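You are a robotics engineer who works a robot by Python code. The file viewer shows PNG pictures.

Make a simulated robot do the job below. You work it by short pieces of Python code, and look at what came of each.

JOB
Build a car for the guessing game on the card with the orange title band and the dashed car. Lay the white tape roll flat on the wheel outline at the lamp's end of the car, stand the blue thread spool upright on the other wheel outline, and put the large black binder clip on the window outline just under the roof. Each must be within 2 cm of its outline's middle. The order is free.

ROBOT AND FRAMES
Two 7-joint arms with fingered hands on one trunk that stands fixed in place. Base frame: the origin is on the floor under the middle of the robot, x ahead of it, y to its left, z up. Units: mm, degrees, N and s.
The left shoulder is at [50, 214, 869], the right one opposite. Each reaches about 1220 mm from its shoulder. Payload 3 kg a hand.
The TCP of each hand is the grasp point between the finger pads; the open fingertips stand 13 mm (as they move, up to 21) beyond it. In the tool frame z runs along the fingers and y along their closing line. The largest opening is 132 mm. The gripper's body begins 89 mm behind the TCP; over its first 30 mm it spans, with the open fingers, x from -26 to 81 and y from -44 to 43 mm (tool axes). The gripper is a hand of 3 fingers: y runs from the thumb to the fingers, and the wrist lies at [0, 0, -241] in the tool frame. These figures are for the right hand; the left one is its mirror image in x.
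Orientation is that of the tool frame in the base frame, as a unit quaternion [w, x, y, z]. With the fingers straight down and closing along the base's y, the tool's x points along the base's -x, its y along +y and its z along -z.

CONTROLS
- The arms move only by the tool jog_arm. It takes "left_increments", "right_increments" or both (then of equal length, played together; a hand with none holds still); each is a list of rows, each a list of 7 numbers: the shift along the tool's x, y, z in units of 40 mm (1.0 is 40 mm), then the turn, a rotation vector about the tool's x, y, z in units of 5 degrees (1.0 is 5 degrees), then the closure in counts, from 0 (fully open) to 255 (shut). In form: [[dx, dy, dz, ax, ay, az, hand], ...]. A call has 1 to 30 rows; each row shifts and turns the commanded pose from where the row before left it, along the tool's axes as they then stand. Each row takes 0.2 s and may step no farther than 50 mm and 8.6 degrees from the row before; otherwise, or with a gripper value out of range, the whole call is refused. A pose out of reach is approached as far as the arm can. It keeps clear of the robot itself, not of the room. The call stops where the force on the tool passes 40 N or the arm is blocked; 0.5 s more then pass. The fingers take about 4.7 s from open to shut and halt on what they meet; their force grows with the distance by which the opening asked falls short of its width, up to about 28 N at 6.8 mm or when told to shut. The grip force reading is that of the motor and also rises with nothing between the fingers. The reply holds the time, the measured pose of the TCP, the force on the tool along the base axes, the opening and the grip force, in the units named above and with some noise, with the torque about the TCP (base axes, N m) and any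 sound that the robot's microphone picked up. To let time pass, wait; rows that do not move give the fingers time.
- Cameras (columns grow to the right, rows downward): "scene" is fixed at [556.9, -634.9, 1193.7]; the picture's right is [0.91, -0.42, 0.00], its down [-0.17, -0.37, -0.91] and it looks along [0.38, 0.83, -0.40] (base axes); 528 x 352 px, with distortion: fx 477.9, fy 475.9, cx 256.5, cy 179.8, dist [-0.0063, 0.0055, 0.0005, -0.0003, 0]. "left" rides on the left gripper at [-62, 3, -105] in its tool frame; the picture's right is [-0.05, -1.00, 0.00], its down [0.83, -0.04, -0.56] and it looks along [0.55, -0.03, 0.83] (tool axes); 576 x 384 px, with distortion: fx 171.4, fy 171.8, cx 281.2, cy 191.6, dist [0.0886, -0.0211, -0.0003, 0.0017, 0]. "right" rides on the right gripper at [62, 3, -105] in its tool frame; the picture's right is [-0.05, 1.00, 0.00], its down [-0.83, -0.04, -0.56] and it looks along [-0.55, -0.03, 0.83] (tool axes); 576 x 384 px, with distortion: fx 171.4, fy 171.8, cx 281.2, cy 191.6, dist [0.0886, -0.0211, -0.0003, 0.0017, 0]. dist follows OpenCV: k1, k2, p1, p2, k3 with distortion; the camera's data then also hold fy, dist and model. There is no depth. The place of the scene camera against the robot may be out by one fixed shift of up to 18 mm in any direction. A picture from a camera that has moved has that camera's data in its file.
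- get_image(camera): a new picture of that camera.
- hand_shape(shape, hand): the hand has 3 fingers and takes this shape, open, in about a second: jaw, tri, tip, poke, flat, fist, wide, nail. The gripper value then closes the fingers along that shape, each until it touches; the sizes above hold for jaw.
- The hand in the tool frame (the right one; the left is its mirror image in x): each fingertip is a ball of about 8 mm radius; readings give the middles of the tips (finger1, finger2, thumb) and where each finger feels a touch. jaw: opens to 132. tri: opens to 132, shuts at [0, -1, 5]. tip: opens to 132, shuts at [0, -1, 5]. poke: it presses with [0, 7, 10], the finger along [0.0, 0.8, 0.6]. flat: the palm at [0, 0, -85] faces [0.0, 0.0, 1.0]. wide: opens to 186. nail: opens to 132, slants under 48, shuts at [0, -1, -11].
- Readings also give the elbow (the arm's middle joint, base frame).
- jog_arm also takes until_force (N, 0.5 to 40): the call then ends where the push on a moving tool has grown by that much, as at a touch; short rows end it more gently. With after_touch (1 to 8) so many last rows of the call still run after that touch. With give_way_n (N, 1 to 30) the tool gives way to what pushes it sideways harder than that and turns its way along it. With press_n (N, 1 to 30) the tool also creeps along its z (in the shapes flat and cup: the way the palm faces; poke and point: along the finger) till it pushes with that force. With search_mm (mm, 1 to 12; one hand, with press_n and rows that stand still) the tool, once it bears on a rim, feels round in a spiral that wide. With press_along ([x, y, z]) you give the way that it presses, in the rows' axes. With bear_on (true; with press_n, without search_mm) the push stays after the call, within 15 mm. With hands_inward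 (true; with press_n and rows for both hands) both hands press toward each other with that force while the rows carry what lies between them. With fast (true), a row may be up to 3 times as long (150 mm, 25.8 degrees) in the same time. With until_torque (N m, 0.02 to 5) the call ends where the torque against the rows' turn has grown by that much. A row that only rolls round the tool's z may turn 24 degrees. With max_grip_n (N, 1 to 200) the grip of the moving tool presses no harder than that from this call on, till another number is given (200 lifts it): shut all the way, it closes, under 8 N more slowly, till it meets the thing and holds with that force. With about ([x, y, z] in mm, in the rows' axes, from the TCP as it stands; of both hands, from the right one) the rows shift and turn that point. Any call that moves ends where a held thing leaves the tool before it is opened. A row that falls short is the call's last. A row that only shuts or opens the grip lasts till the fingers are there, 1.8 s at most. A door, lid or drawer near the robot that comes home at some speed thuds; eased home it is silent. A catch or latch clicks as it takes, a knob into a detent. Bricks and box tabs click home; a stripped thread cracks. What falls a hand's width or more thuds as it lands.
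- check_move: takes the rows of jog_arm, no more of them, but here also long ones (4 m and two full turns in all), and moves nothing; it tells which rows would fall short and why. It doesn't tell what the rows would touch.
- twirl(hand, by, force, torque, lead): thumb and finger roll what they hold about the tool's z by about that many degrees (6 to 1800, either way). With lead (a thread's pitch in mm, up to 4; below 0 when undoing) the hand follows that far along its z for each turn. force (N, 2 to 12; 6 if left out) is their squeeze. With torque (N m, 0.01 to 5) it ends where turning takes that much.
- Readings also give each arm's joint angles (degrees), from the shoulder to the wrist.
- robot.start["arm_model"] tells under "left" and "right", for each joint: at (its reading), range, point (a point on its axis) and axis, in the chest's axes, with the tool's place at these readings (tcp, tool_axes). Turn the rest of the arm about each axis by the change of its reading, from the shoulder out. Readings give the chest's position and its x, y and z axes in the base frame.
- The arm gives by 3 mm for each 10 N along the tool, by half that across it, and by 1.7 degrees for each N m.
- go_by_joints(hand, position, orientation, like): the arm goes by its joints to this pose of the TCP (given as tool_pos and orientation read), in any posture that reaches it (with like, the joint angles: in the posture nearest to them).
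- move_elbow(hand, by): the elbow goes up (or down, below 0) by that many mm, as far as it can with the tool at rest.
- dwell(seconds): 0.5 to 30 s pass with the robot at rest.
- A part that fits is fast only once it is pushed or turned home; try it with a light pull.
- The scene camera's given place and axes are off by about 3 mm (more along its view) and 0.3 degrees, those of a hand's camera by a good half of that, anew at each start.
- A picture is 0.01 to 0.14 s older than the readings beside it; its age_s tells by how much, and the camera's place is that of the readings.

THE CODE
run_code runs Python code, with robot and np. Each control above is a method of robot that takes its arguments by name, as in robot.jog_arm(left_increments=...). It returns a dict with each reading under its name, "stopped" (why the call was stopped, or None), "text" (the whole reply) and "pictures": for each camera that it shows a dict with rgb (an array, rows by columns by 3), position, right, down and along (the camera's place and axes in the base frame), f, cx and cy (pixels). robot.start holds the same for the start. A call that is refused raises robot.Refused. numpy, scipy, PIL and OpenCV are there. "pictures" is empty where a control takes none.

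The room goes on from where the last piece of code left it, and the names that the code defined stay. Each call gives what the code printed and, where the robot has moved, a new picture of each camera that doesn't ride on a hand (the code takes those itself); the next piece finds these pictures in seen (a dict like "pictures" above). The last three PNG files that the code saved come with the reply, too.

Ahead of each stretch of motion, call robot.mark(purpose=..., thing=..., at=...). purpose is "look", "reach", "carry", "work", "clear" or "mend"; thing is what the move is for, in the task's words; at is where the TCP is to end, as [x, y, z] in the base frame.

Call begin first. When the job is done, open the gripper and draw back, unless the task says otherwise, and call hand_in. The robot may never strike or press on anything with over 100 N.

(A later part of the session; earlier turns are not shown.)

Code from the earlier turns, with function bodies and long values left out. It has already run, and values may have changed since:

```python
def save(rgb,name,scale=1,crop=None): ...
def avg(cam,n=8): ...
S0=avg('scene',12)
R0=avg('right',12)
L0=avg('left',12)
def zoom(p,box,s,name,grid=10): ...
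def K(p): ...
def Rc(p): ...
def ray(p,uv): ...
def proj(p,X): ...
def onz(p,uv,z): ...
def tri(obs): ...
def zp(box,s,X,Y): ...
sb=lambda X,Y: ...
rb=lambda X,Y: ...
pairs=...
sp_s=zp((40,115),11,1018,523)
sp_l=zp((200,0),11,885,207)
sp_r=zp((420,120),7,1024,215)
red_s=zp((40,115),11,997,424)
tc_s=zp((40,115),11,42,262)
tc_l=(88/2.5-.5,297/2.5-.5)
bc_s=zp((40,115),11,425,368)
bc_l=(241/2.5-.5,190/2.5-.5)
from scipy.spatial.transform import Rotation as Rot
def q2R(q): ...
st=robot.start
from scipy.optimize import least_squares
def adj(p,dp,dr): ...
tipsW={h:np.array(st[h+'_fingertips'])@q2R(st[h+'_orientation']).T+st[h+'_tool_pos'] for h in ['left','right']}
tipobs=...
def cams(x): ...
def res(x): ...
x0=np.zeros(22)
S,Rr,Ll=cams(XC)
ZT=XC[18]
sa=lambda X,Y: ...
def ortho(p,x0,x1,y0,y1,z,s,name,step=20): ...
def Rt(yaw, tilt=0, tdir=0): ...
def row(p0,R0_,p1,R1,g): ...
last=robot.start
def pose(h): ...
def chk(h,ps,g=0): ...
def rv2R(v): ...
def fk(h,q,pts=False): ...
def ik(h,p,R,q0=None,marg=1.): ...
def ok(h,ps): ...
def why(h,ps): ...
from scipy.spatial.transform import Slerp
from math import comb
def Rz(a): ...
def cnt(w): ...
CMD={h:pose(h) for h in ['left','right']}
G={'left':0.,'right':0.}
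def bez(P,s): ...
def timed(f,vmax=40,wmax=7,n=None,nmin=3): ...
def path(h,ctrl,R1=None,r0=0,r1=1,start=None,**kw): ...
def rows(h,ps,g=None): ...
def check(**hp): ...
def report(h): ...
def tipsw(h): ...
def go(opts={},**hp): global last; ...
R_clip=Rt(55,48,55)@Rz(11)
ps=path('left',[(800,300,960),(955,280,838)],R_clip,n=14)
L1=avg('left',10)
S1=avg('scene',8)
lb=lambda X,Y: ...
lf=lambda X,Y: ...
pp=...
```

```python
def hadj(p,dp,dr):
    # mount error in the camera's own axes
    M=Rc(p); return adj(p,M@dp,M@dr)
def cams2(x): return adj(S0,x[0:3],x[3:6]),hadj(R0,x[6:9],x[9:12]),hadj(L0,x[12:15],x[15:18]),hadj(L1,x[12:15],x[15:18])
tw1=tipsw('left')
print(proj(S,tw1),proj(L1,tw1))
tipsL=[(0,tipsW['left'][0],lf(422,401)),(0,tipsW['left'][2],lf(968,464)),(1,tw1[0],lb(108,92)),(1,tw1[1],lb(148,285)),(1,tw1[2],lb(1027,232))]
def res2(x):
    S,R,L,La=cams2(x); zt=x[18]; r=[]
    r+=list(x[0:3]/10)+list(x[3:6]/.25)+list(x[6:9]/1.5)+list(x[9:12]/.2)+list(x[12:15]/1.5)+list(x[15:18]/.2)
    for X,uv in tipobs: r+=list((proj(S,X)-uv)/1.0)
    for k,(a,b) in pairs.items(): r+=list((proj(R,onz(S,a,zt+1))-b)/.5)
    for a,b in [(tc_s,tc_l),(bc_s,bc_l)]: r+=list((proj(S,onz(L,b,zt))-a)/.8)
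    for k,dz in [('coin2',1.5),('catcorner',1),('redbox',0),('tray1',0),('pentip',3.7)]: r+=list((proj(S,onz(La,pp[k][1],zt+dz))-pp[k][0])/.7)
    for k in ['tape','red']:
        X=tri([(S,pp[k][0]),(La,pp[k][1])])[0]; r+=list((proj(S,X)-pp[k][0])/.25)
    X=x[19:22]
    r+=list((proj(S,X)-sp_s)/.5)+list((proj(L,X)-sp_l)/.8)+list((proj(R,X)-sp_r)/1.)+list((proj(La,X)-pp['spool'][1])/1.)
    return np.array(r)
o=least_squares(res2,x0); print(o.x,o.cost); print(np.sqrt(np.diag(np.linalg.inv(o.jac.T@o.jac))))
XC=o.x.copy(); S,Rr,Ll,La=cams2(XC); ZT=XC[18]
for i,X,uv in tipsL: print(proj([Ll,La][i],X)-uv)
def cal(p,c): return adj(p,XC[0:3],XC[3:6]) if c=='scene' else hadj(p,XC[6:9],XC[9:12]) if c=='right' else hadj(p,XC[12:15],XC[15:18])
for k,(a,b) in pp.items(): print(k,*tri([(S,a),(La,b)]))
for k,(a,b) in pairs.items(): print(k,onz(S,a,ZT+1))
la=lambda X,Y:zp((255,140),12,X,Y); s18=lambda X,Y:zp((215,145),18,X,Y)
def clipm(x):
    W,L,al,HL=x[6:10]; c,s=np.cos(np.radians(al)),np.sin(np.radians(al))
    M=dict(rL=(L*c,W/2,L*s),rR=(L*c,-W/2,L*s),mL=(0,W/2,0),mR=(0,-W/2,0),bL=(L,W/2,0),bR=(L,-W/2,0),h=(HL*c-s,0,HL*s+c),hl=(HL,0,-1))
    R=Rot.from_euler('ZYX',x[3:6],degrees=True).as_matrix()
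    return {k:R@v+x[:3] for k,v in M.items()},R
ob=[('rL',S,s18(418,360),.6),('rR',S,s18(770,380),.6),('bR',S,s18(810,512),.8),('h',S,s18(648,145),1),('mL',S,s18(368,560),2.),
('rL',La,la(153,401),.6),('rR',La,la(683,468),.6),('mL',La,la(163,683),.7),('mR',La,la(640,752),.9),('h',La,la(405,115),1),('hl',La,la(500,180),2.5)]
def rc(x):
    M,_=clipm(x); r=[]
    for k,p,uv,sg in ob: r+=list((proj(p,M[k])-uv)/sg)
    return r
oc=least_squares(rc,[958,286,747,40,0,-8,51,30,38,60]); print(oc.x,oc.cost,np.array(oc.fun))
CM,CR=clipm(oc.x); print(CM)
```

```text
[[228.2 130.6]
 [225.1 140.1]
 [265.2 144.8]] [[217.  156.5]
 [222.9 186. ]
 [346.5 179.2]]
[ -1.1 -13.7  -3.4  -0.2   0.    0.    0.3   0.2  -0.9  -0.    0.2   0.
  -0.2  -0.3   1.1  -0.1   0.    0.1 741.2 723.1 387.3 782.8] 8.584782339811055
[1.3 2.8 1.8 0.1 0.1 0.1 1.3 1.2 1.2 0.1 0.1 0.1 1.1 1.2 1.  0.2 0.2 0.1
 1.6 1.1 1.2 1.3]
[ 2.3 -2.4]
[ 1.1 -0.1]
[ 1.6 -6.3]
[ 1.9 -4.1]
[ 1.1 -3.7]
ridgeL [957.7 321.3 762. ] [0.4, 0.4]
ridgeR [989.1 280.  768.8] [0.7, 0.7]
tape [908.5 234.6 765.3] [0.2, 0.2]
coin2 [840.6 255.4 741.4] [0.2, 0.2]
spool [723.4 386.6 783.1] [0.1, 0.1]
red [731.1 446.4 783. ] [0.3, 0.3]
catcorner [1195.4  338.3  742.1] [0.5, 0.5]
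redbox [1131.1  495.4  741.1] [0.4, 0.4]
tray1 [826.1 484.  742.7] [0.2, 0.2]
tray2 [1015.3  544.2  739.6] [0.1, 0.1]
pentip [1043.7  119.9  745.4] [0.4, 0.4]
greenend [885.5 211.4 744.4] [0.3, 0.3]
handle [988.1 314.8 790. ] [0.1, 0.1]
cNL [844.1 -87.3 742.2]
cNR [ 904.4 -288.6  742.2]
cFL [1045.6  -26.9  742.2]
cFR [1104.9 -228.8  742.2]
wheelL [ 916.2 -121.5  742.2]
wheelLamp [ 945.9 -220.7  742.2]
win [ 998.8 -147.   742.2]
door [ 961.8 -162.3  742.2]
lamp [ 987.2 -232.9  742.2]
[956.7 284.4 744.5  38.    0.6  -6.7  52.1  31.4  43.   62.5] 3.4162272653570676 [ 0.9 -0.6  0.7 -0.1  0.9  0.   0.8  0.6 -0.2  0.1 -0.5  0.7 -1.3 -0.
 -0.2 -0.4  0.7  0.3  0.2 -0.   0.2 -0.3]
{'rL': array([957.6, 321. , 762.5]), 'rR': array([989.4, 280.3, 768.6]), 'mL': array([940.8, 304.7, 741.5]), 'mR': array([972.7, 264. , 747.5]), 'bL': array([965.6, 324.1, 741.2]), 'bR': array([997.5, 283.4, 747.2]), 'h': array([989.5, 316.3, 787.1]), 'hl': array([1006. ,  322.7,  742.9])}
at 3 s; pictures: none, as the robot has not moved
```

```python
def tool_bp(p,uv,x,pR):
    o,d=ray(p,uv); o=pR[1].T@(o-pR[0]); d=pR[1].T@d; return o+d*(x-o[0])/d[0]
pR=pose('left'); pR0=(np.array(st['left_tool_pos']),q2R(st['left_orientation']))
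for n,uv,x in [('thD',lf(922,474),-10),('thM',lf(1067,578),-11),('f1D',lf(457,405),-21),('f1M',lf(325,490),-22)]: print(n,tool_bp(La,uv,x,pR))
for n,uv,x in [('thD',lf(1020,475),-10),('thM',lf(1047,567),-11),('f1D',lf(370,403),-21),('f1M',lf(320,490),-22)]: print('open',n,tool_bp(Ll,uv,x,pR0))
print('disc', tool_bp(La,lf(880,462),-10,pR),tool_bp(La,lf(964,487),-10,pR),tool_bp(La,lf(992,560),-11,pR),tool_bp(La,lf(1142,605),-11,pR))
s13=lambda X,Y:zp((225,145),13,X,Y)
for n,a,b in [('penclip',s13(478,392),la(745,510)),('eraserTop',s13(330,412),la(620,845)),('ferrule top',s13(385,432),la(715,890)),('pegend',sa(750,470),lb(1010,645)),('greentop',sa(560,500),lb(800,975))]: print(n,*tri([(S,a),(La,b)]))
# coaster: fit a circle in space
es=[s13(*v) for v in [(520,415),(600,398),(700,394),(820,404),(930,432),(1005,475),(1023,505),(990,545),(900,560),(760,540),(620,490)]]
el=[lf(*v) for v in [(826,510),(835,555),(865,595),(915,620),(900,430),(950,434),(1000,458),(1040,505)]]
def rco(x):
    n=Rot.from_rotvec([x[3],x[4],0]).as_matrix()[:,2]; r=[]
    for p,E,w in [(S,es,.4),(La,el,1)]:
        for uv in E:
            o,d=ray(p,uv); X=o+d*((x[:3]-o)@n)/(d@n); r.append(w*(np.linalg.norm(X-x[:3])-x[5]))
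    return r
oo=least_squares(rco,[1020,213,755,0,0,42]); print(oo.x[:3],np.degrees(oo.x[3:5]),oo.x[5],oo.cost)
CO=oo.x
for a in range(0,360,45): print(a,CO[:3]+Rot.from_rotvec([CO[3],CO[4],0]).as_matrix()@Rz(a)@[CO[5],0,0])
```

```text
thD [-10.  -45.8 -26.1]
thM [-11.  -54.2 -56.5]
f1D [-21.   50.9 -25.4]
f1M [-22.   53.3 -56.2]
open thD [-10.  -70.7 -18.7]
open thM [-11.  -56.  -49.4]
open f1D [-21.   70.4 -18.9]
open f1M [-22.   57.7 -50.4]
disc [-10.  -38.4 -21.6] [-10.  -52.4 -30.6] [-11.  -44.9 -53.3] [-11.  -61.2 -61.1]
penclip [997.5 276.7 745.6] [0.3, 0.3]
eraserTop [962.  259.3 755.1] [1.7, 1.7]
ferrule top [967.1 250.  754. ] [0.5, 0.5]
pegend [969.8 207.7 749.1] [1.5, 1.5]
greentop [914.3 196.4 756.4] [1.1, 1.1]
[1020.5  213.1  752.4] [-4.1 10.3] 46.18351430585295 17.991394900025185
0 [1065.9  212.8  744.2]
45 [1052.4  245.5  744.3]
90 [1020.2  259.2  749.1]
135 [988.2 245.9 755.9]
180 [975.1 213.4 760.6]
225 [988.6 180.8 760.5]
270 [1020.8  167.1  755.7]
315 [1052.8  180.3  748.9]
at 3 s; pictures: none, as the robot has not moved
```

```python
np.set_printoptions(precision=2,suppress=True)
for i in range(4):
    r=robot.get_image(camera='left'); p=r['pictures']['left']; print(p['position'],p['along']*100,[k for k in r if k!='pictures'][:6])
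print(L1['position'],pR[0]+pR[1]@[-62,3,-105],CMD['left'][0]+CMD['left'][1]@[-62,3,-105])
print(pR0[1].T@(L0['position']-pR0[0]),pR[1].T@(L1['position']-pR[0]))
print(100*pR0[1].T@Rc(L0),100*pR[1].T@Rc(L1))
np.set_printoptions(precision=1,suppress=True)
zoom(S1,(200,105,290,165),14,'a.png',5)
print(proj(S,tw1))
```

```text
[939.7 243.4 954.7] [  8.09  24.66 -96.58] ['stopped', 'text', 'taken']
[939.7 243.4 954.7] [  8.09  24.66 -96.58] ['stopped', 'text', 'taken']
[939.7 243.4 954.7] [  8.09  24.66 -96.58] ['stopped', 'text', 'taken']
[939.7 243.4 954.7] [  8.09  24.66 -96.58] ['stopped', 'text', 'taken']
[939.7 243.4 954.7] [942.44 245.16 955.03] [941.1  244.66 953.91]
[ -62.6     3.71 -104.8 ] [ -59.54    3.77 -107.01]
[[ -4.99  83.    55.56]
 [-99.87  -4.17  -2.73]
 [  0.06 -55.62  83.1 ]] [[ -5.11  83.24  55.19]
 [-99.86  -4.3   -2.76]
 [  0.07 -55.25  83.35]]
[[227.6 130.6]
 [224.5 140.1]
 [264.5 144.8]]
at 3 s; pictures: a.png
```

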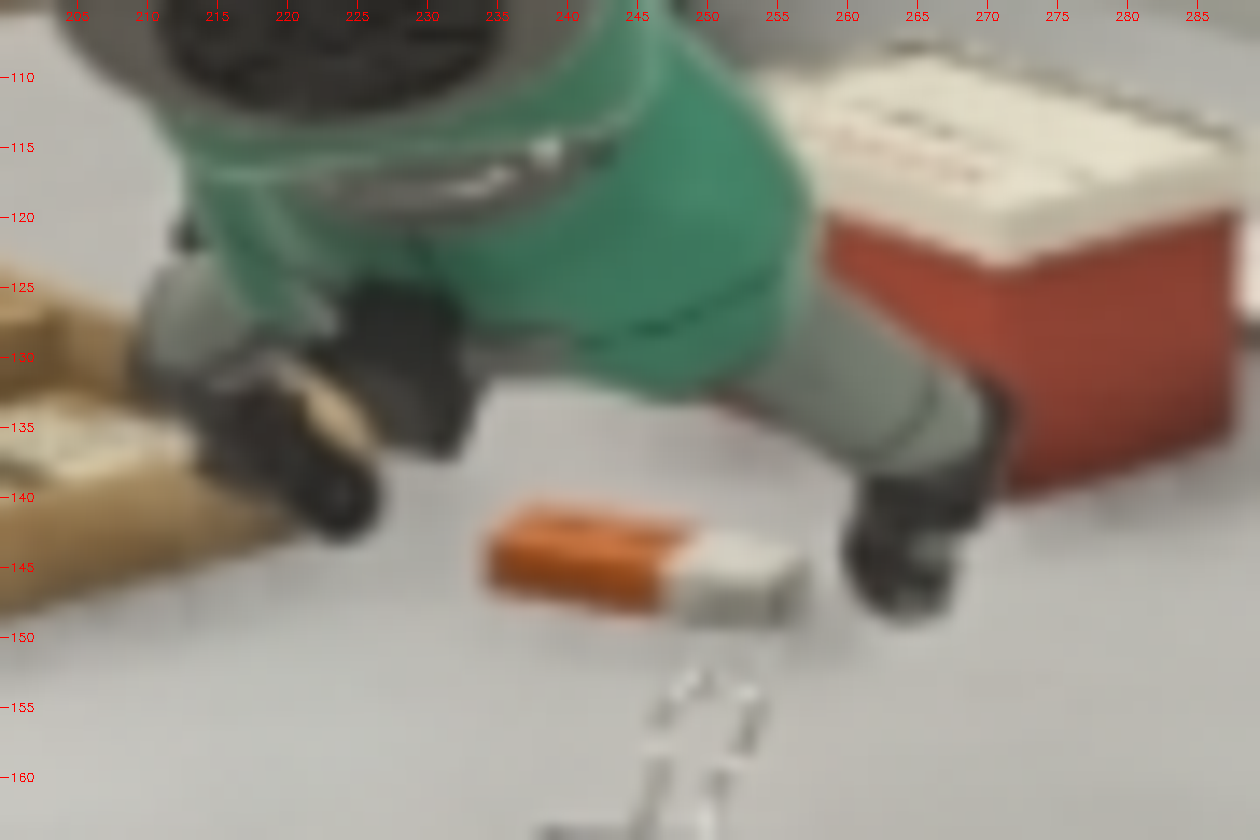

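```python
C0=oc.x[:3]+[1,.7,0]
def pinch_pose(Pf,Pt,zdir,h='left',tf=(12,33,5.2),tt=(0.4,-34,4)):
    # tool pose that puts the lower finger's tip on Pf and the thumb's on Pt
    tf=np.array(tf,float);tt=np.array(tt,float)
    def fr(a,z):
        a=a/np.linalg.norm(a); z=z-a*(z@a); z/=np.linalg.norm(z); return np.array([np.cross(a,z),a,z]).T
    R=fr(Pf-Pt,np.array(zdir,float))@fr(tf-tt,np.array([0,0,1.])).T
    return (Pf+Pt)/2-R@((tf+tt)/2),R
Pf=C0+CR@[21,34,12]; Pt=C0+CR@[21,-34,13.5]
pg,Rg=pinch_pose(Pf,Pt,CR@[np.sin(np.radians(45)),0,-np.cos(np.radians(45))])
print(Pf,Pt,pg,Rg*100)
# placement check
def place_pose(az,cen):
    CRn=Rz(az); C0n=np.array([cen[0],cen[1],ZT+1.5])-CRn@[25,0,0]
    return C0n+CRn@CR.T@(pg-C0),CRn@CR.T@Rg
WIN=onz(S,pairs['win'][0],ZT+1);WL=onz(S,pairs['wheelL'][0],ZT+1);WLAMP=onz(S,pairs['wheelLamp'][0],ZT+1)
for az in (-10,-20,-30):
    pp_,Rp=place_pose(az,WIN); print(az,pp_,check(left=([(pg,Rg),(pg+[-10,-10,90],Rg),(pp_+[-20,20,70],Rp),(pp_,Rp)],G['left'])))
ps=path('left',[pg+[0,0,55],pg+[0,0,25]],Rg,n=6)
print(check(left=(ps,cnt(66))))
robot.mark(purpose='reach',thing='large black binder clip',at=pg.round().tolist())
go(left=(ps,cnt(66)))
L2=cal(avg('left',8),'left'); S2=cal(avg('scene',8),'scene')
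for k in ['rL','rR','mL','mR','h']: print(k,proj(L2,CM[k]+[1,.7,0]))
print(proj(L2,tipsw('left')),L2['position'],CMD['left'][0]+CMD['left'][1]@[-62,3,-105])
zoom(L2,(205,110,375,260),7,'a.png'); zoom(S2,(200,125,300,200),12,'b.png')
```

```text
[952.7 325.8 752.3] [994.2 272.7 761.7] [974.2 300.3 764.6] [[-60.1 -52.7  60.1]
 [-37.7  85.   36.8]
 [-70.4  -0.6 -71. ]]
-10 [ 995.9 -147.   763.1] left hand would fall short: row 4 (row 4: the arm would meet the other arm; short by 36.0 mm and 0.0 degrees; no clear posture reaches the last pose from here; it does with the tool turned by [4.0, -13.0, 6.0] degrees about the base axes)
left fingertips at the last pose, as now bent (base frame): [[1020.0, -107.0, 772.0], [1004.0, -101.0, 756.0], [986.0, -192.0, 754.0]]
-20 [ 996.  -146.5  763.1] every row is in reach
left fingertips at the last pose, as now bent (base frame): [[1027.0, -112.0, 772.0], [1012.0, -102.0, 756.0], [978.0, -189.0, 755.0]]
-30 [ 996.1 -146.   763.1] left hand would fall short: row 4 (row 4: the arm can't take that pose from this posture; short by 6.0 mm and 0.0 degrees; no clear posture reaches the last pose from here; it does with the tool turned by [8.0, -7.0, 10.0] degrees about the base axes)
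left fingertips at the last pose, as now bent (base frame): [[1032.0, -117.0, 772.0], [1020.0, -105.0, 756.0], [971.0, -184.0, 754.0]]
every row is in reach
left fingertips at the last pose, as now bent (base frame): [[962.0, 345.0, 793.0], [947.0, 336.0, 777.0], [1002.0, 262.0, 786.0]]
left t 5.0 pos [974.9, 301.3, 789.8] cmd [974.2 300.3 789.6] ang err 0.4 F [0.3, 0.3, 0.0] w 65.6 gf 0.0
  tips tool [[-12.1, 41.2, 5.0], [11.7, 41.3, 4.9], [0.3, -42.0, 4.5]] world [[963.4, 342.7, 794.8], [949.0, 333.8, 778.0], [999.6, 267.2, 786.4]]
  other {"left joints allow a turn about the tool's z of": [330.0, -30.0]} stopped None
rL [251.  191.7]
rR [313.2 186.1]
mL [257.7 220.2]
mR [313.7 215.8]
h [277.1 153.4]
[[222.8 159.1]
 [227.3 189.2]
 [341.7 180.8]] [946.6 289.2 905.6] [946.8 287.7 907.8]
at 5 s; pictures: scene, a.png, b.png
```

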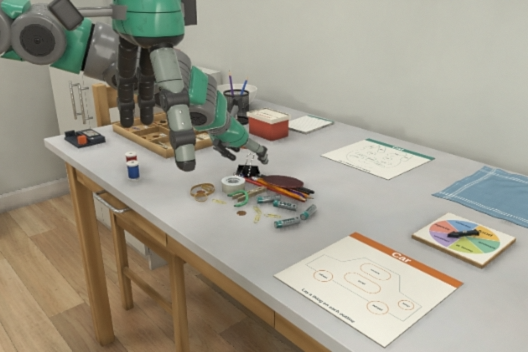

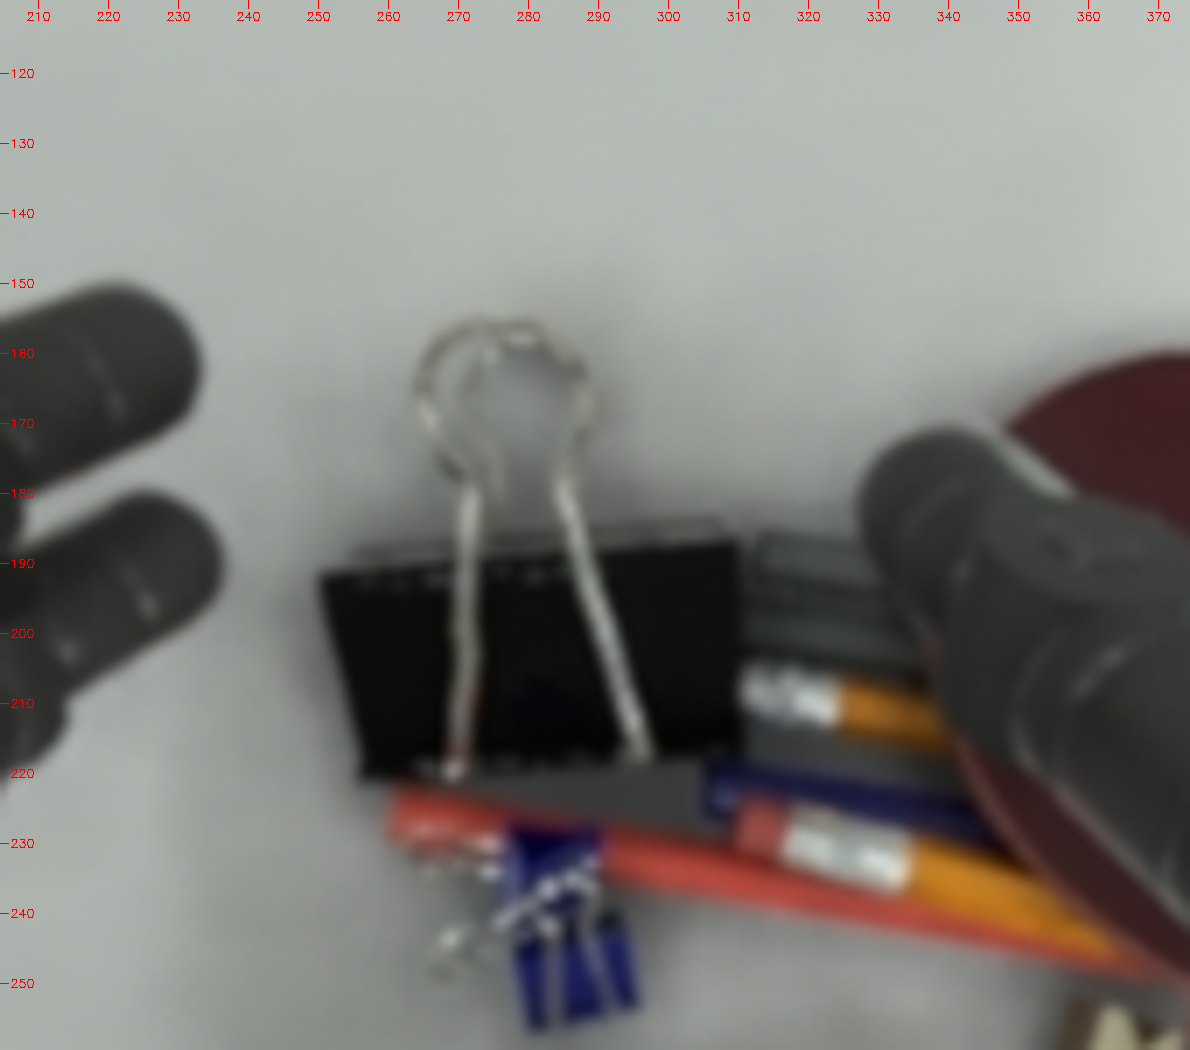

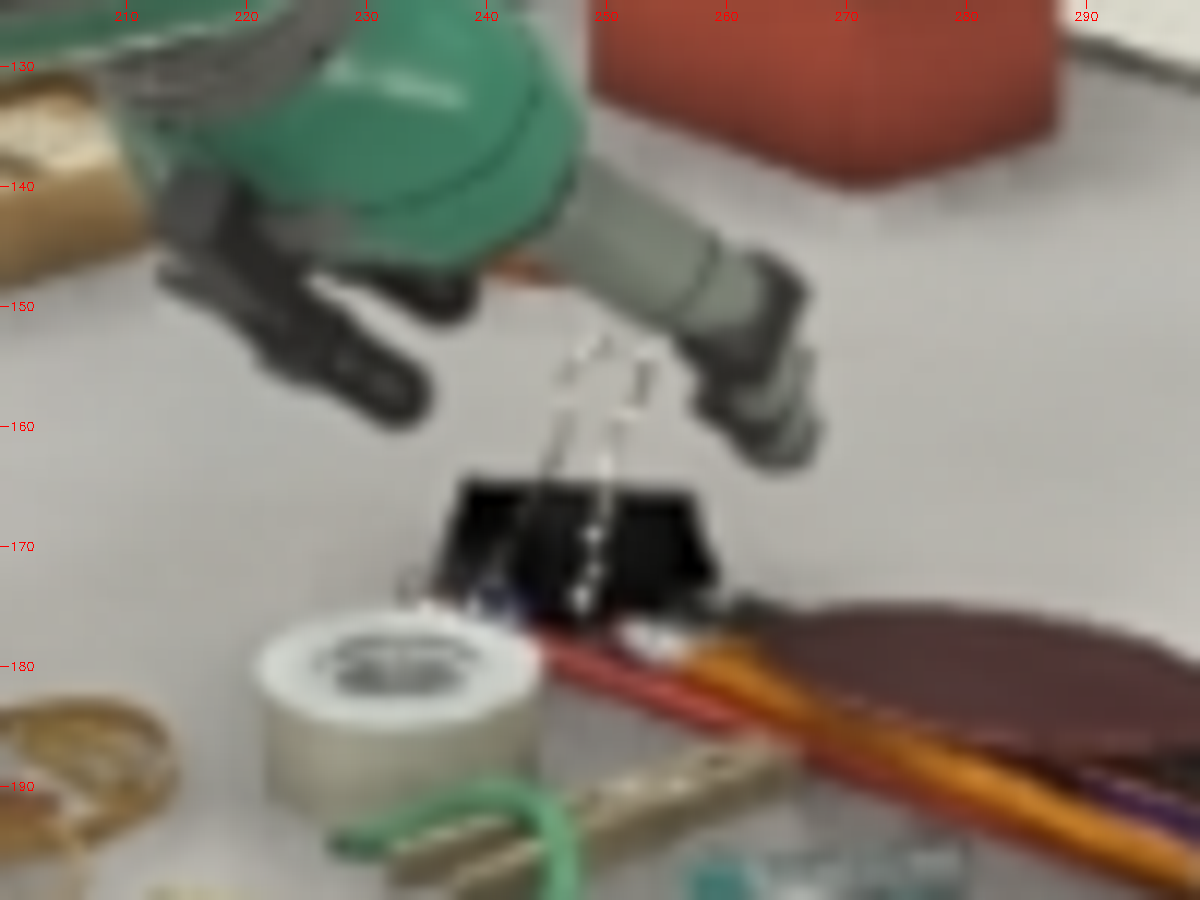

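```python
d=CR@[1,.5,0]; pg=pg+d; C0=C0+d
ps=path('left',[pg],Rg,n=5)
go(dict(until_force=3),left=(ps,cnt(61)))
if not last['stopped']:
    go(dict(max_grip_n=9),left=([CMD['left']]*2,cnt(42)))
    print(last['text'])
L3=cal(avg('left',6),'left'); S3=cal(avg('scene',6),'scene')
zoom(L3,(205,110,375,260),7,'a.png'); zoom(S3,(200,125,320,210),10,'b.png')
```

```text
left t 6.5 pos [974.7, 302.3, 761.7] cmd [974.7 301.3 764.5] ang err 0.17 F [-0.4, -0.6, 0.4] w 60.1 gf 0.0
  tips tool [[-12.0, 37.9, 4.7], [11.1, 38.4, 5.1], [-0.2, -38.8, 4.3]] world [[964.7, 340.8, 766.5], [950.8, 332.6, 750.0], [997.9, 271.0, 759.1]]
  other {"left joints allow a turn about the tool's z of": [330.0, -30.0]} stopped None
left t 8.0 pos [974.8, 302.4, 762.1] cmd [974.7 301.3 764.5] ang err 0.17 F [0.2, 0.4, 0.2] w 38.8 gf 2.6
  tips tool [[-12.8, 24.3, 4.1], [12.1, 29.5, 5.1], [-0.1, -27.0, 3.8]] world [[972.1, 329.4, 768.0], [955.0, 324.7, 749.8], [991.4, 280.9, 759.7]]
  other {'left_mean force': [-0.03, -0.02, 0.09], 'left_touch': [None, [11.2, 28.4, 3.1], [0.5, -22.6, -0.7]], 'right_mean force': [-0.21, 0.2, 0.29], "left joints allow a turn about the tool's z of": [330.0, -30.0]} stopped None
time_s: 8.0
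left_tool_pos: [974.8, 302.4, 762.1]
left_orientation: [0.366, -0.255, 0.889, 0.101]
left_contact_force: [0.2, 0.4, 0.2]
left_mean force: [-0.03, -0.02, 0.09]
left_moment: [0.0, 0.02, -0.02]
left_gripper_width: 38.8
left_gripper_force: 2.6
left_shape: jaw
left_fingertips: [[-12.8, 24.3, 4.1], [12.1, 29.5, 5.1], [-0.1, -27.0, 3.8]]
left_touch: [-, [11.2, 28.4, 3.1], [0.5, -22.6, -0.7]]
left_joint angles: [18.5, 26.9, -14.9, 7.5, -39.6, 13.6, 158.6]
left_elbow: [580.5, 217.9, 1073.8]
right_tool_pos: [658.0, -189.7, 1036.6]
right_orientation: [0.0, -0.039, 0.999, 0.0]
right_contact_force: [0.6, 0.2, 1.0]
right_mean force: [-0.21, 0.2, 0.29]
right_moment: [-0.01, -0.01, -0.02]
right_gripper_width: 132.1
right_gripper_force: 0.1
right_shape: jaw
right_fingertips: [[11.5, 74.2, 4.7], [-12.5, 73.7, 5.4], [-0.3, -75.4, 4.0]]
right_joint angles: [5.2, 11.0, -5.3, 14.6, 8.8, 29.3, -94.3]
right_elbow: [415.9, -191.5, 1391.9]
left joints allow a turn about the tool's z of: [330.0, -30.0]
chest position: [1.0, -0.0, 953.7]
chest axes: [[1.0, 0.0, 0.0], [0.0, 1.0, 0.0], [0.0, 0.0, 1.0]]
at 8 s; pictures: scene, a.png, b.png
```

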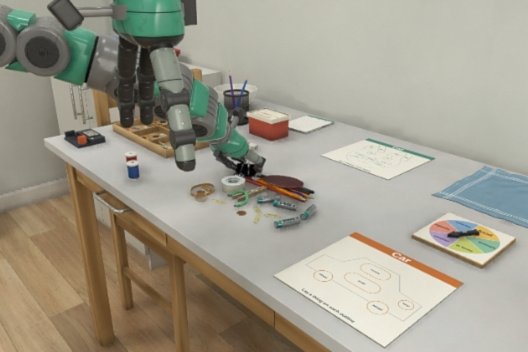

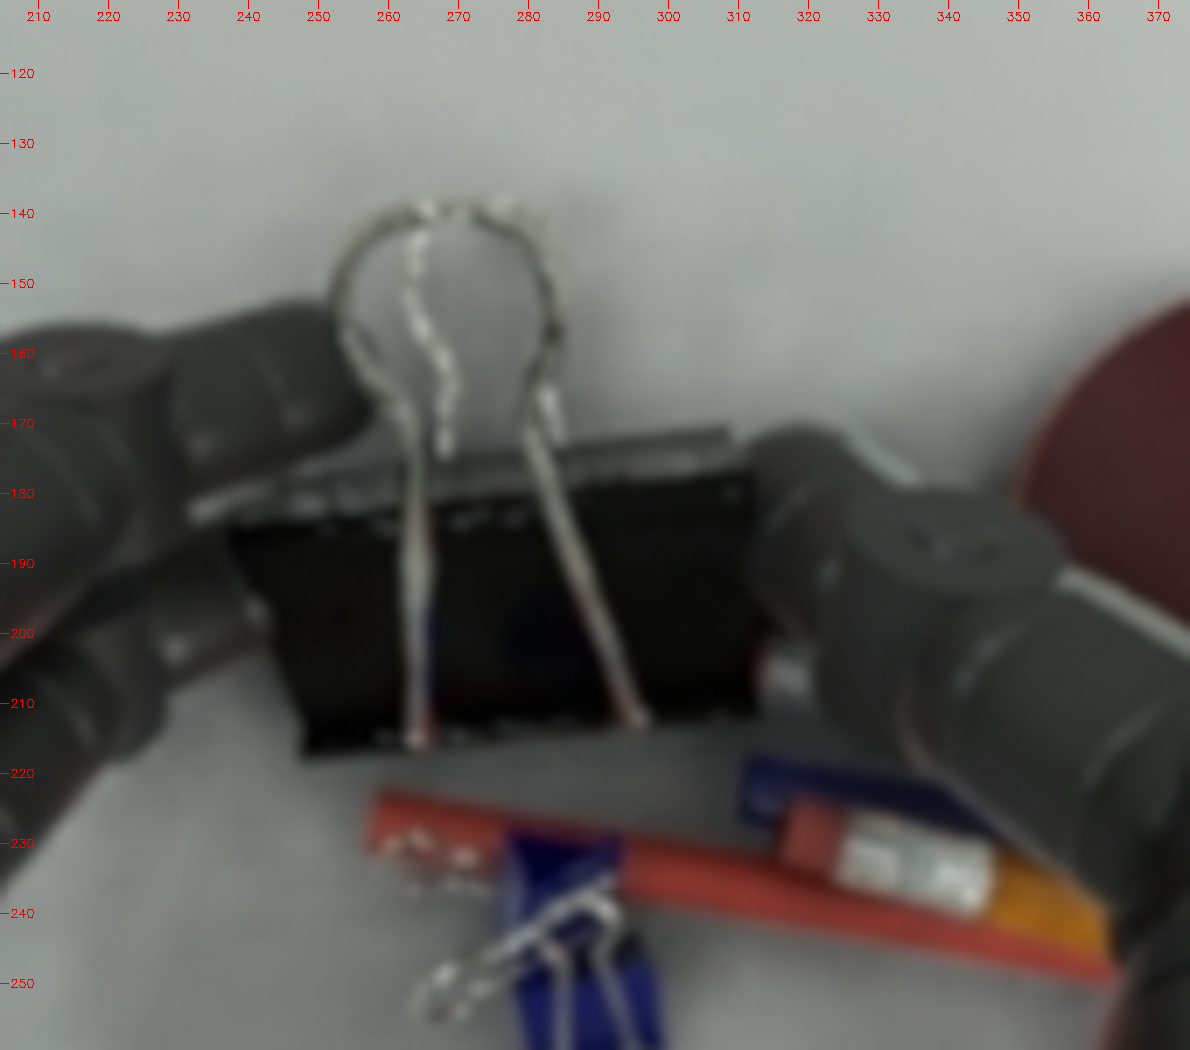

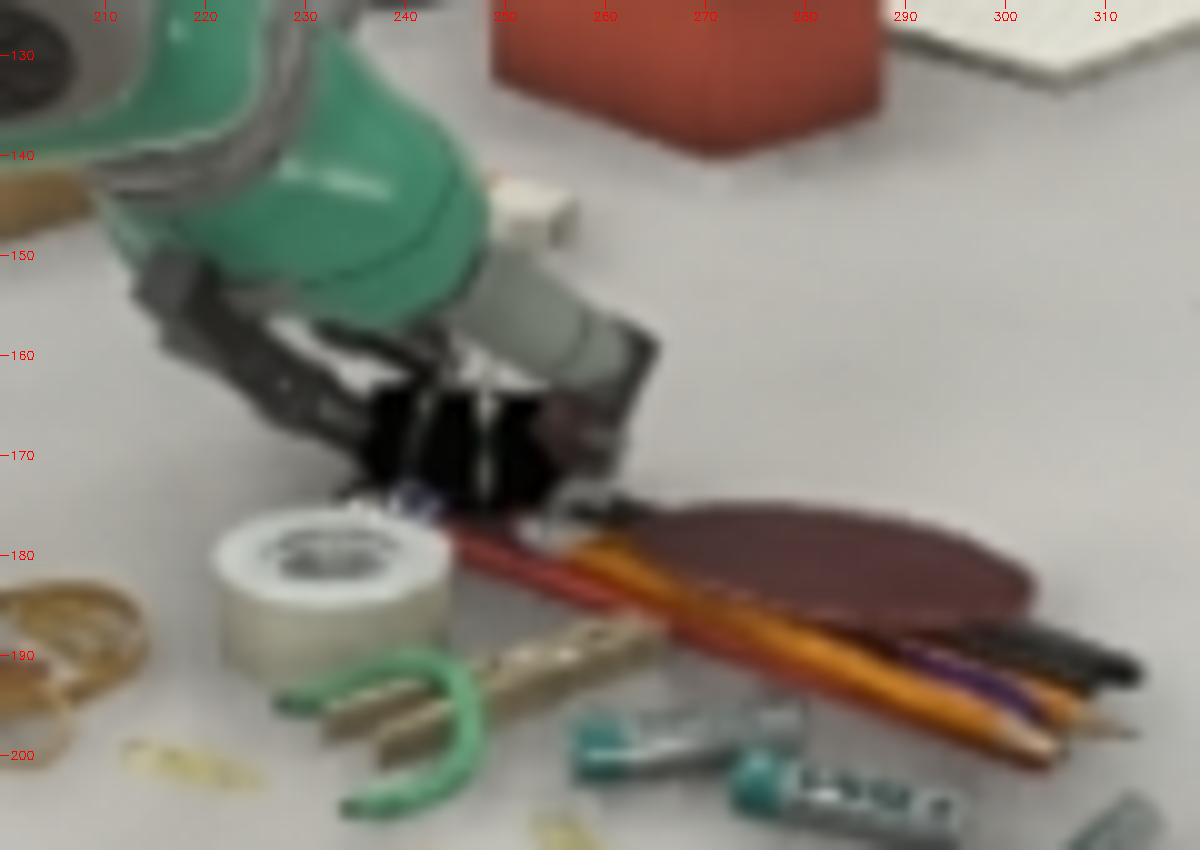

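```python
def sync(h,a=.7):
    p,R=pose(h); CMD[h]=(CMD[h][0]*(1-a)+a*p,Slerp([0,1],Rot.from_matrix([CMD[h][1],R]))(a*.7).as_matrix())
sync('left',.9)
l7=lambda X,Y:zp((205,110),7,X,Y); s10=lambda X,Y:zp((200,125),10,X,Y)
def fitclip(ob,x0):
    def rc(x):
        M,_=clipm(np.r_[x,oc.x[6:]]); r=[]
        for k,p,uv,sg in ob: r+=list((proj(p,M[k])-uv)/sg)
        return r
    o=least_squares(rc,x0); print(o.x,o.cost); return o.x,clipm(np.r_[o.x,oc.x[6:]])
x3,(M3,CR3)=fitclip([('rL',L3,l7(226,530),1),('rR',L3,l7(757,470),1),('mL',L3,l7(302,762),1),('mR',L3,l7(762,714),1),('bR',L3,l7(730,428),1),('h',L3,l7(450,208),2),('rL',S3,s10(372,385),1)],oc.x[:6])
Cin=(CMD['left'][1].T@(x3[:3]-CMD['left'][0]),CMD['left'][1].T@CR3)
def place_pose(az,cen,u=26):
    CRn=Rz(az); C0n=np.array([cen[0],cen[1],ZT+1.5])-CRn@[u,0,0]
    R=CRn@Cin[1].T; return C0n-R@Cin[0],R
ppl,Rp=place_pose(-17,WIN); print(ppl,Rp*100,(np.array(last['left_fingertips'])@Rp.T+ppl))
p0,Rc0=CMD['left']
lift=[(p0,Rc0),(p0+[0,0,4],Rc0),(p0+[0,0,14],Rc0)]
psL=lift+path('left',[p0+[-10,0,130],(930,100,860),ppl+[-35,30,100],ppl+[-3,1,28]],Rp,r0=.1,r1=.9,start=lift[-1])
pr,Rr0=CMD['right']
psR=path('right',[(610,-270,1020)],Rt(10,12,10),n=10); psR+= [psR[-1]]*(len(psL)-len(psR))
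print(len(psL),check(left=(psL,cnt(35)),right=(psR,cnt(80))))
print(np.array([p for p,R in psL]))
```

```text
[956.9 290.3 744.2  40.2  -4.8  -6. ] 2.262136613904358
[ 994.6 -150.   758.6] [[-67.9  42.7  59.7]
 [ 38.1  90.  -21.1]
 [-62.8   8.4 -77.4]] [[1016.1 -133.8  765.6]
 [1002.  -119.9  749.6]
 [ 985.4 -175.1  753.5]]
18 left hand would fall short: row 17, 18 (row 17: the arm can't take that pose from this posture; short by 19.0 mm and 0.0 degrees; no clear posture reaches the last pose from here; it does with the tool turned by [3.0, -14.0, 6.0] degrees about the base axes)
left fingertips at the last pose, as now bent (base frame): [[1013.0, -134.0, 794.0], [999.0, -120.0, 778.0], [983.0, -175.0, 782.0]]
right fingertips at the last pose, as now bent (base frame): [[586.0, -199.0, 1012.0], [610.0, -195.0, 1017.0], [624.0, -344.0, 1016.0]]
[[ 974.8  302.3  762.3]
 [ 974.8  302.3  766.3]
 [ 974.8  302.3  776.3]
 [ 973.5  301.2  789.5]
 [ 969.8  291.5  813.6]
 [ 963.9  262.3  837.6]
 [ 959.   225.   850.2]
 [ 955.6  185.8  856.2]
 [ 953.6  146.2  858.6]
 [ 952.7  106.4  858.4]
 [ 953.1   66.7  856.4]
 [ 954.7   27.2  852.8]
 [ 957.7  -12.1  847.4]
 [ 962.2  -50.9  839.9]
 [ 968.7  -88.7  829.4]
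 [ 978.1 -123.8  813.5]
 [ 986.6 -142.8  797.2]
 [ 991.6 -149.   786.6]]
at 8 s; pictures: scene
```

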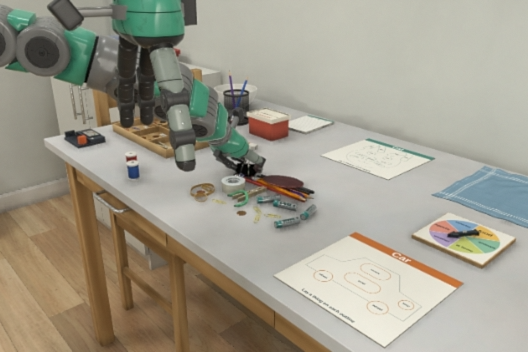

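```python
def place_pose(az,cen,u=26,pitch=-6):
    CRn=Rot.from_euler('ZY',[az,pitch],degrees=True).as_matrix(); C0n=np.array([cen[0],cen[1],ZT+1.5])-Rz(az)@[u,0,0]
    R=CRn@Cin[1].T; return C0n-R@Cin[0],R
ppl,Rp=place_pose(-17,WIN); print(ppl,Rp*100,(np.array(last['left_fingertips'])@Rp.T+ppl))
psL=lift+path('left',[p0+[-10,0,130],(930,100,860),ppl+[-35,30,100],ppl+[-2,1,20]],Rp,r0=.1,r1=.9,start=lift[-1])
psR=[CMD['right']]*3+path('right',[(610,-270,1020)],Rt(10,12,10),n=9); psR+= [psR[-1]]*(len(psL)-len(psR))
t=check(left=(psL+[(ppl-[0,0,4],Rp)],cnt(35)),right=(psR+psR[-1:],cnt(90)));print(t)
if 'every row' in t:
    go(dict(max_grip_n=9),left=([CMD['left']],cnt(35)))
    if last['left_gripper_force']>4:
        robot.mark(purpose='carry',thing='large black binder clip',at=ppl.round().tolist())
        go(left=(psL[1:],cnt(35)),right=(psR[1:],cnt(90)))
L4=cal(avg('left',6),'left'); S4=cal(avg('scene',6),'scene')
zoom(L4,(160,70,430,340),4,'a.png',20); zoom(S4,(265,190,475,352),6,'b.png')
```

```text
[ 992.9 -149.4  760.9] [[-61.2  41.8  67.1]
 [ 36.   90.3 -23.4]
 [-70.4   9.9 -70.3]] [[1013.6 -133.1  769.5]
 [1001.2 -119.6  751.8]
 [ 984.2 -174.7  755.7]]
every row is in reach
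left fingertips at the last pose, as now bent (base frame): [[1013.0, -133.0, 766.0], [1001.0, -120.0, 748.0], [984.0, -175.0, 752.0]]
right fingertips at the last pose, as now bent (base frame): [[586.0, -199.0, 1012.0], [610.0, -195.0, 1017.0], [624.0, -344.0, 1016.0]]
left t 8.7 pos [974.8, 302.3, 762.1] cmd [974.8 302.3 762.3] ang err 0.15 F [-0.3, 0.2, 0.4] w 36.7 gf 4.0
  tips tool [[-12.4, 24.2, 4.7], [12.3, 27.8, 5.0], [-0.1, -27.0, 3.8]] world [[972.4, 329.3, 767.4], [955.7, 323.1, 749.8], [991.3, 280.8, 759.6]]
  other {'left_mean force': [-0.16, 0.03, 0.2], 'left_touch': [None, [11.2, 27.9, 2.6], [-0.1, -21.8, -0.5]], 'right_mean force': [0.05, -0.05, -0.21], "left joints allow a turn about the tool's z of": [330.0, -30.0]} stopped None
at 9 s; pictures: scene, a.png, b.png
```

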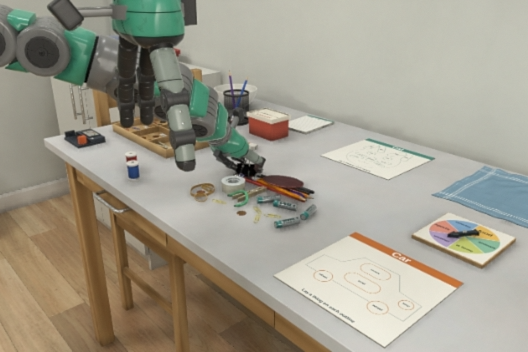

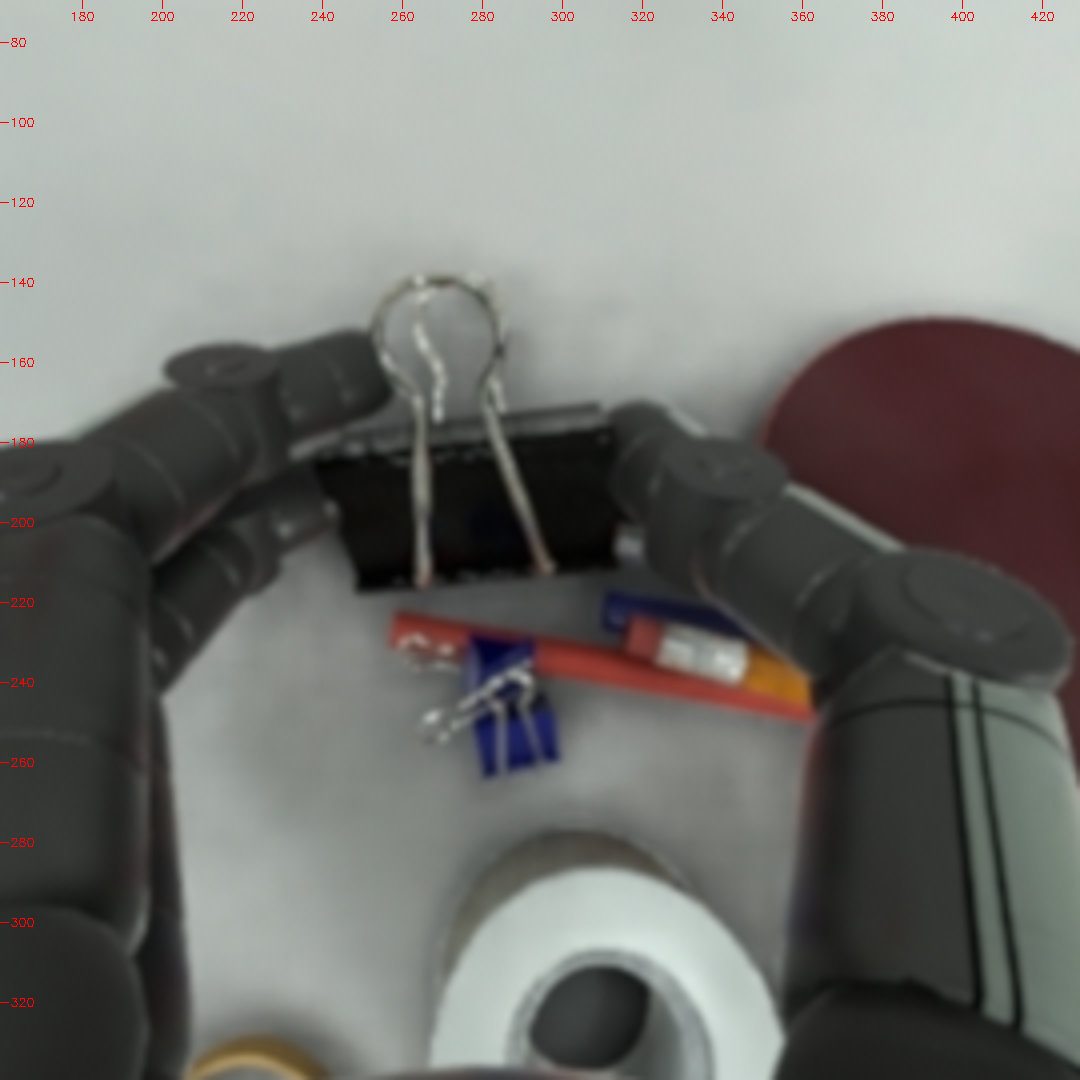

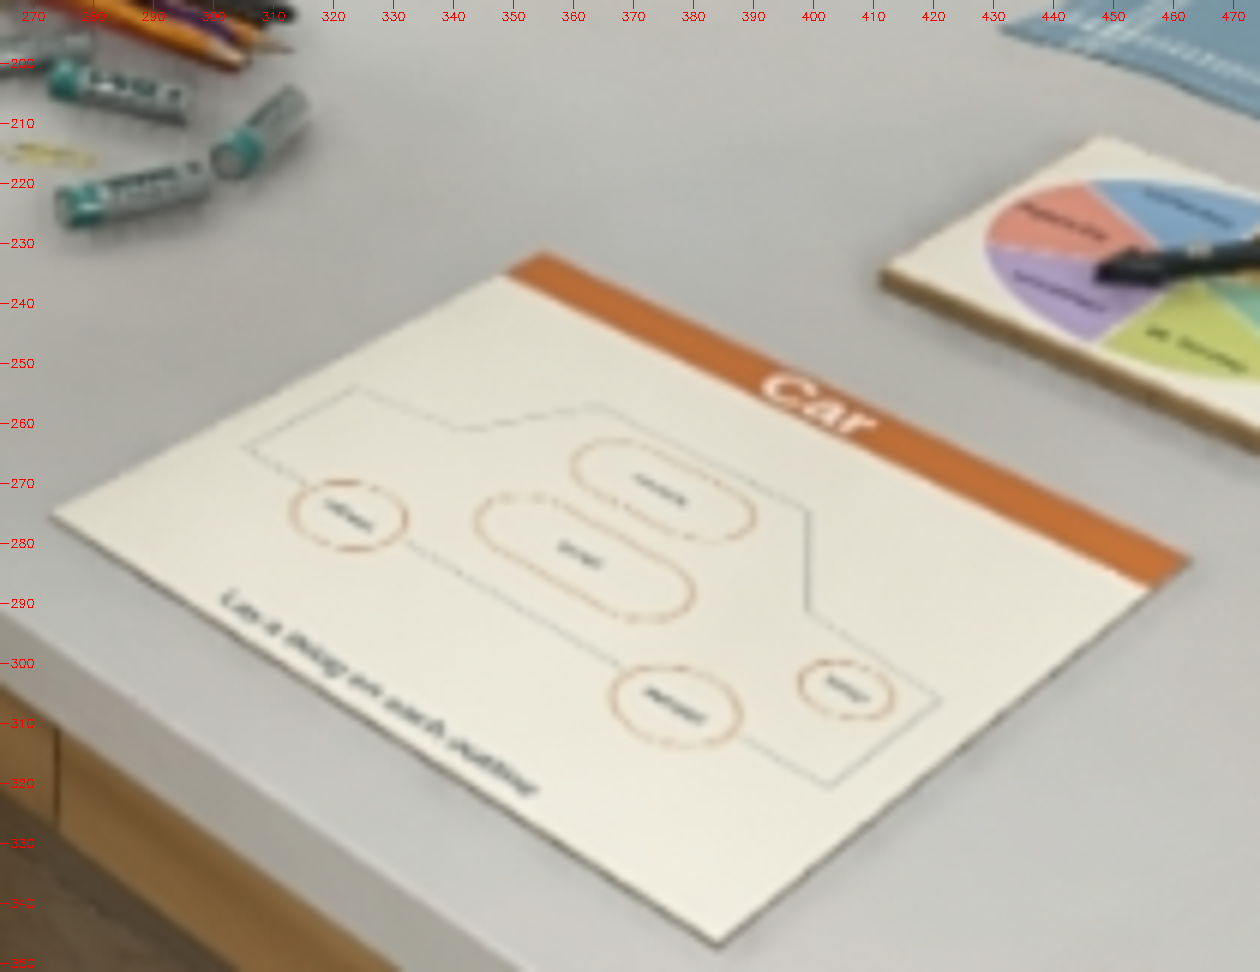

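```python
robot.mark(purpose='carry',thing='large black binder clip',at=ppl.round().tolist())
go(left=(psL[1:],cnt(35)),right=(psR[1:],cnt(90)))
L4=cal(avg('left',6),'left'); S4=cal(avg('scene',8),'scene')
zoom(L4,(160,70,430,340),4,'a.png',20); zoom(S4,(265,190,475,352),6,'b.png'); zoom(S4,(180,135,330,240),9,'c.png')
print(proj(L4,WIN),proj(L4,WL),last['left_joint angles'])
```

```text
left t 12.7 pos [989.9, -148.2, 781.6] cmd [ 990.9 -148.4  780.9] ang err 0.23 F [-0.1, 0.5, 0.4] w 37.0 gf 4.4
  tips tool [[-11.7, 22.2, 5.1], [12.0, 27.2, 4.8], [-0.1, -27.0, 3.8]] world [[1009.8, -133.6, 788.4], [997.3, -120.5, 772.5], [981.1, -173.5, 776.3]]
  other {'left_touch': [None, [9.8, 26.8, 3.3], [-0.3, -22.8, -1.4]], "left joints allow a turn about the tool's z of": [260.0, -90.0], "right joints allow a turn about the tool's z of": [300.0, -80.0]} stopped None
right t 12.7 pos [609.2, -271.6, 1019.7] cmd [ 610. -270. 1020.] ang err 0.18 F [0.2, 0.6, 0.8] w 89.1 gf 0.1
  tips tool [[12.1, 52.4, 3.9], [-12.1, 52.6, 5.5], [-0.8, -54.5, 3.7]] world [[589.3, -221.9, 1013.5], [612.9, -217.5, 1016.9], [620.1, -325.0, 1016.1]]
  other {'left_touch': [None, [9.8, 26.8, 3.3], [-0.3, -22.8, -1.4]], "left joints allow a turn about the tool's z of": [260.0, -90.0], "right joints allow a turn about the tool's z of": [300.0, -80.0]} stopped None
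[278.  184.1] [288.7 286.5] [-9.6, 32.6, -8.3, -2.0, -8.9, 15.2, 91.3]
at 13 s; pictures: scene, a.png, b.png, c.png
```

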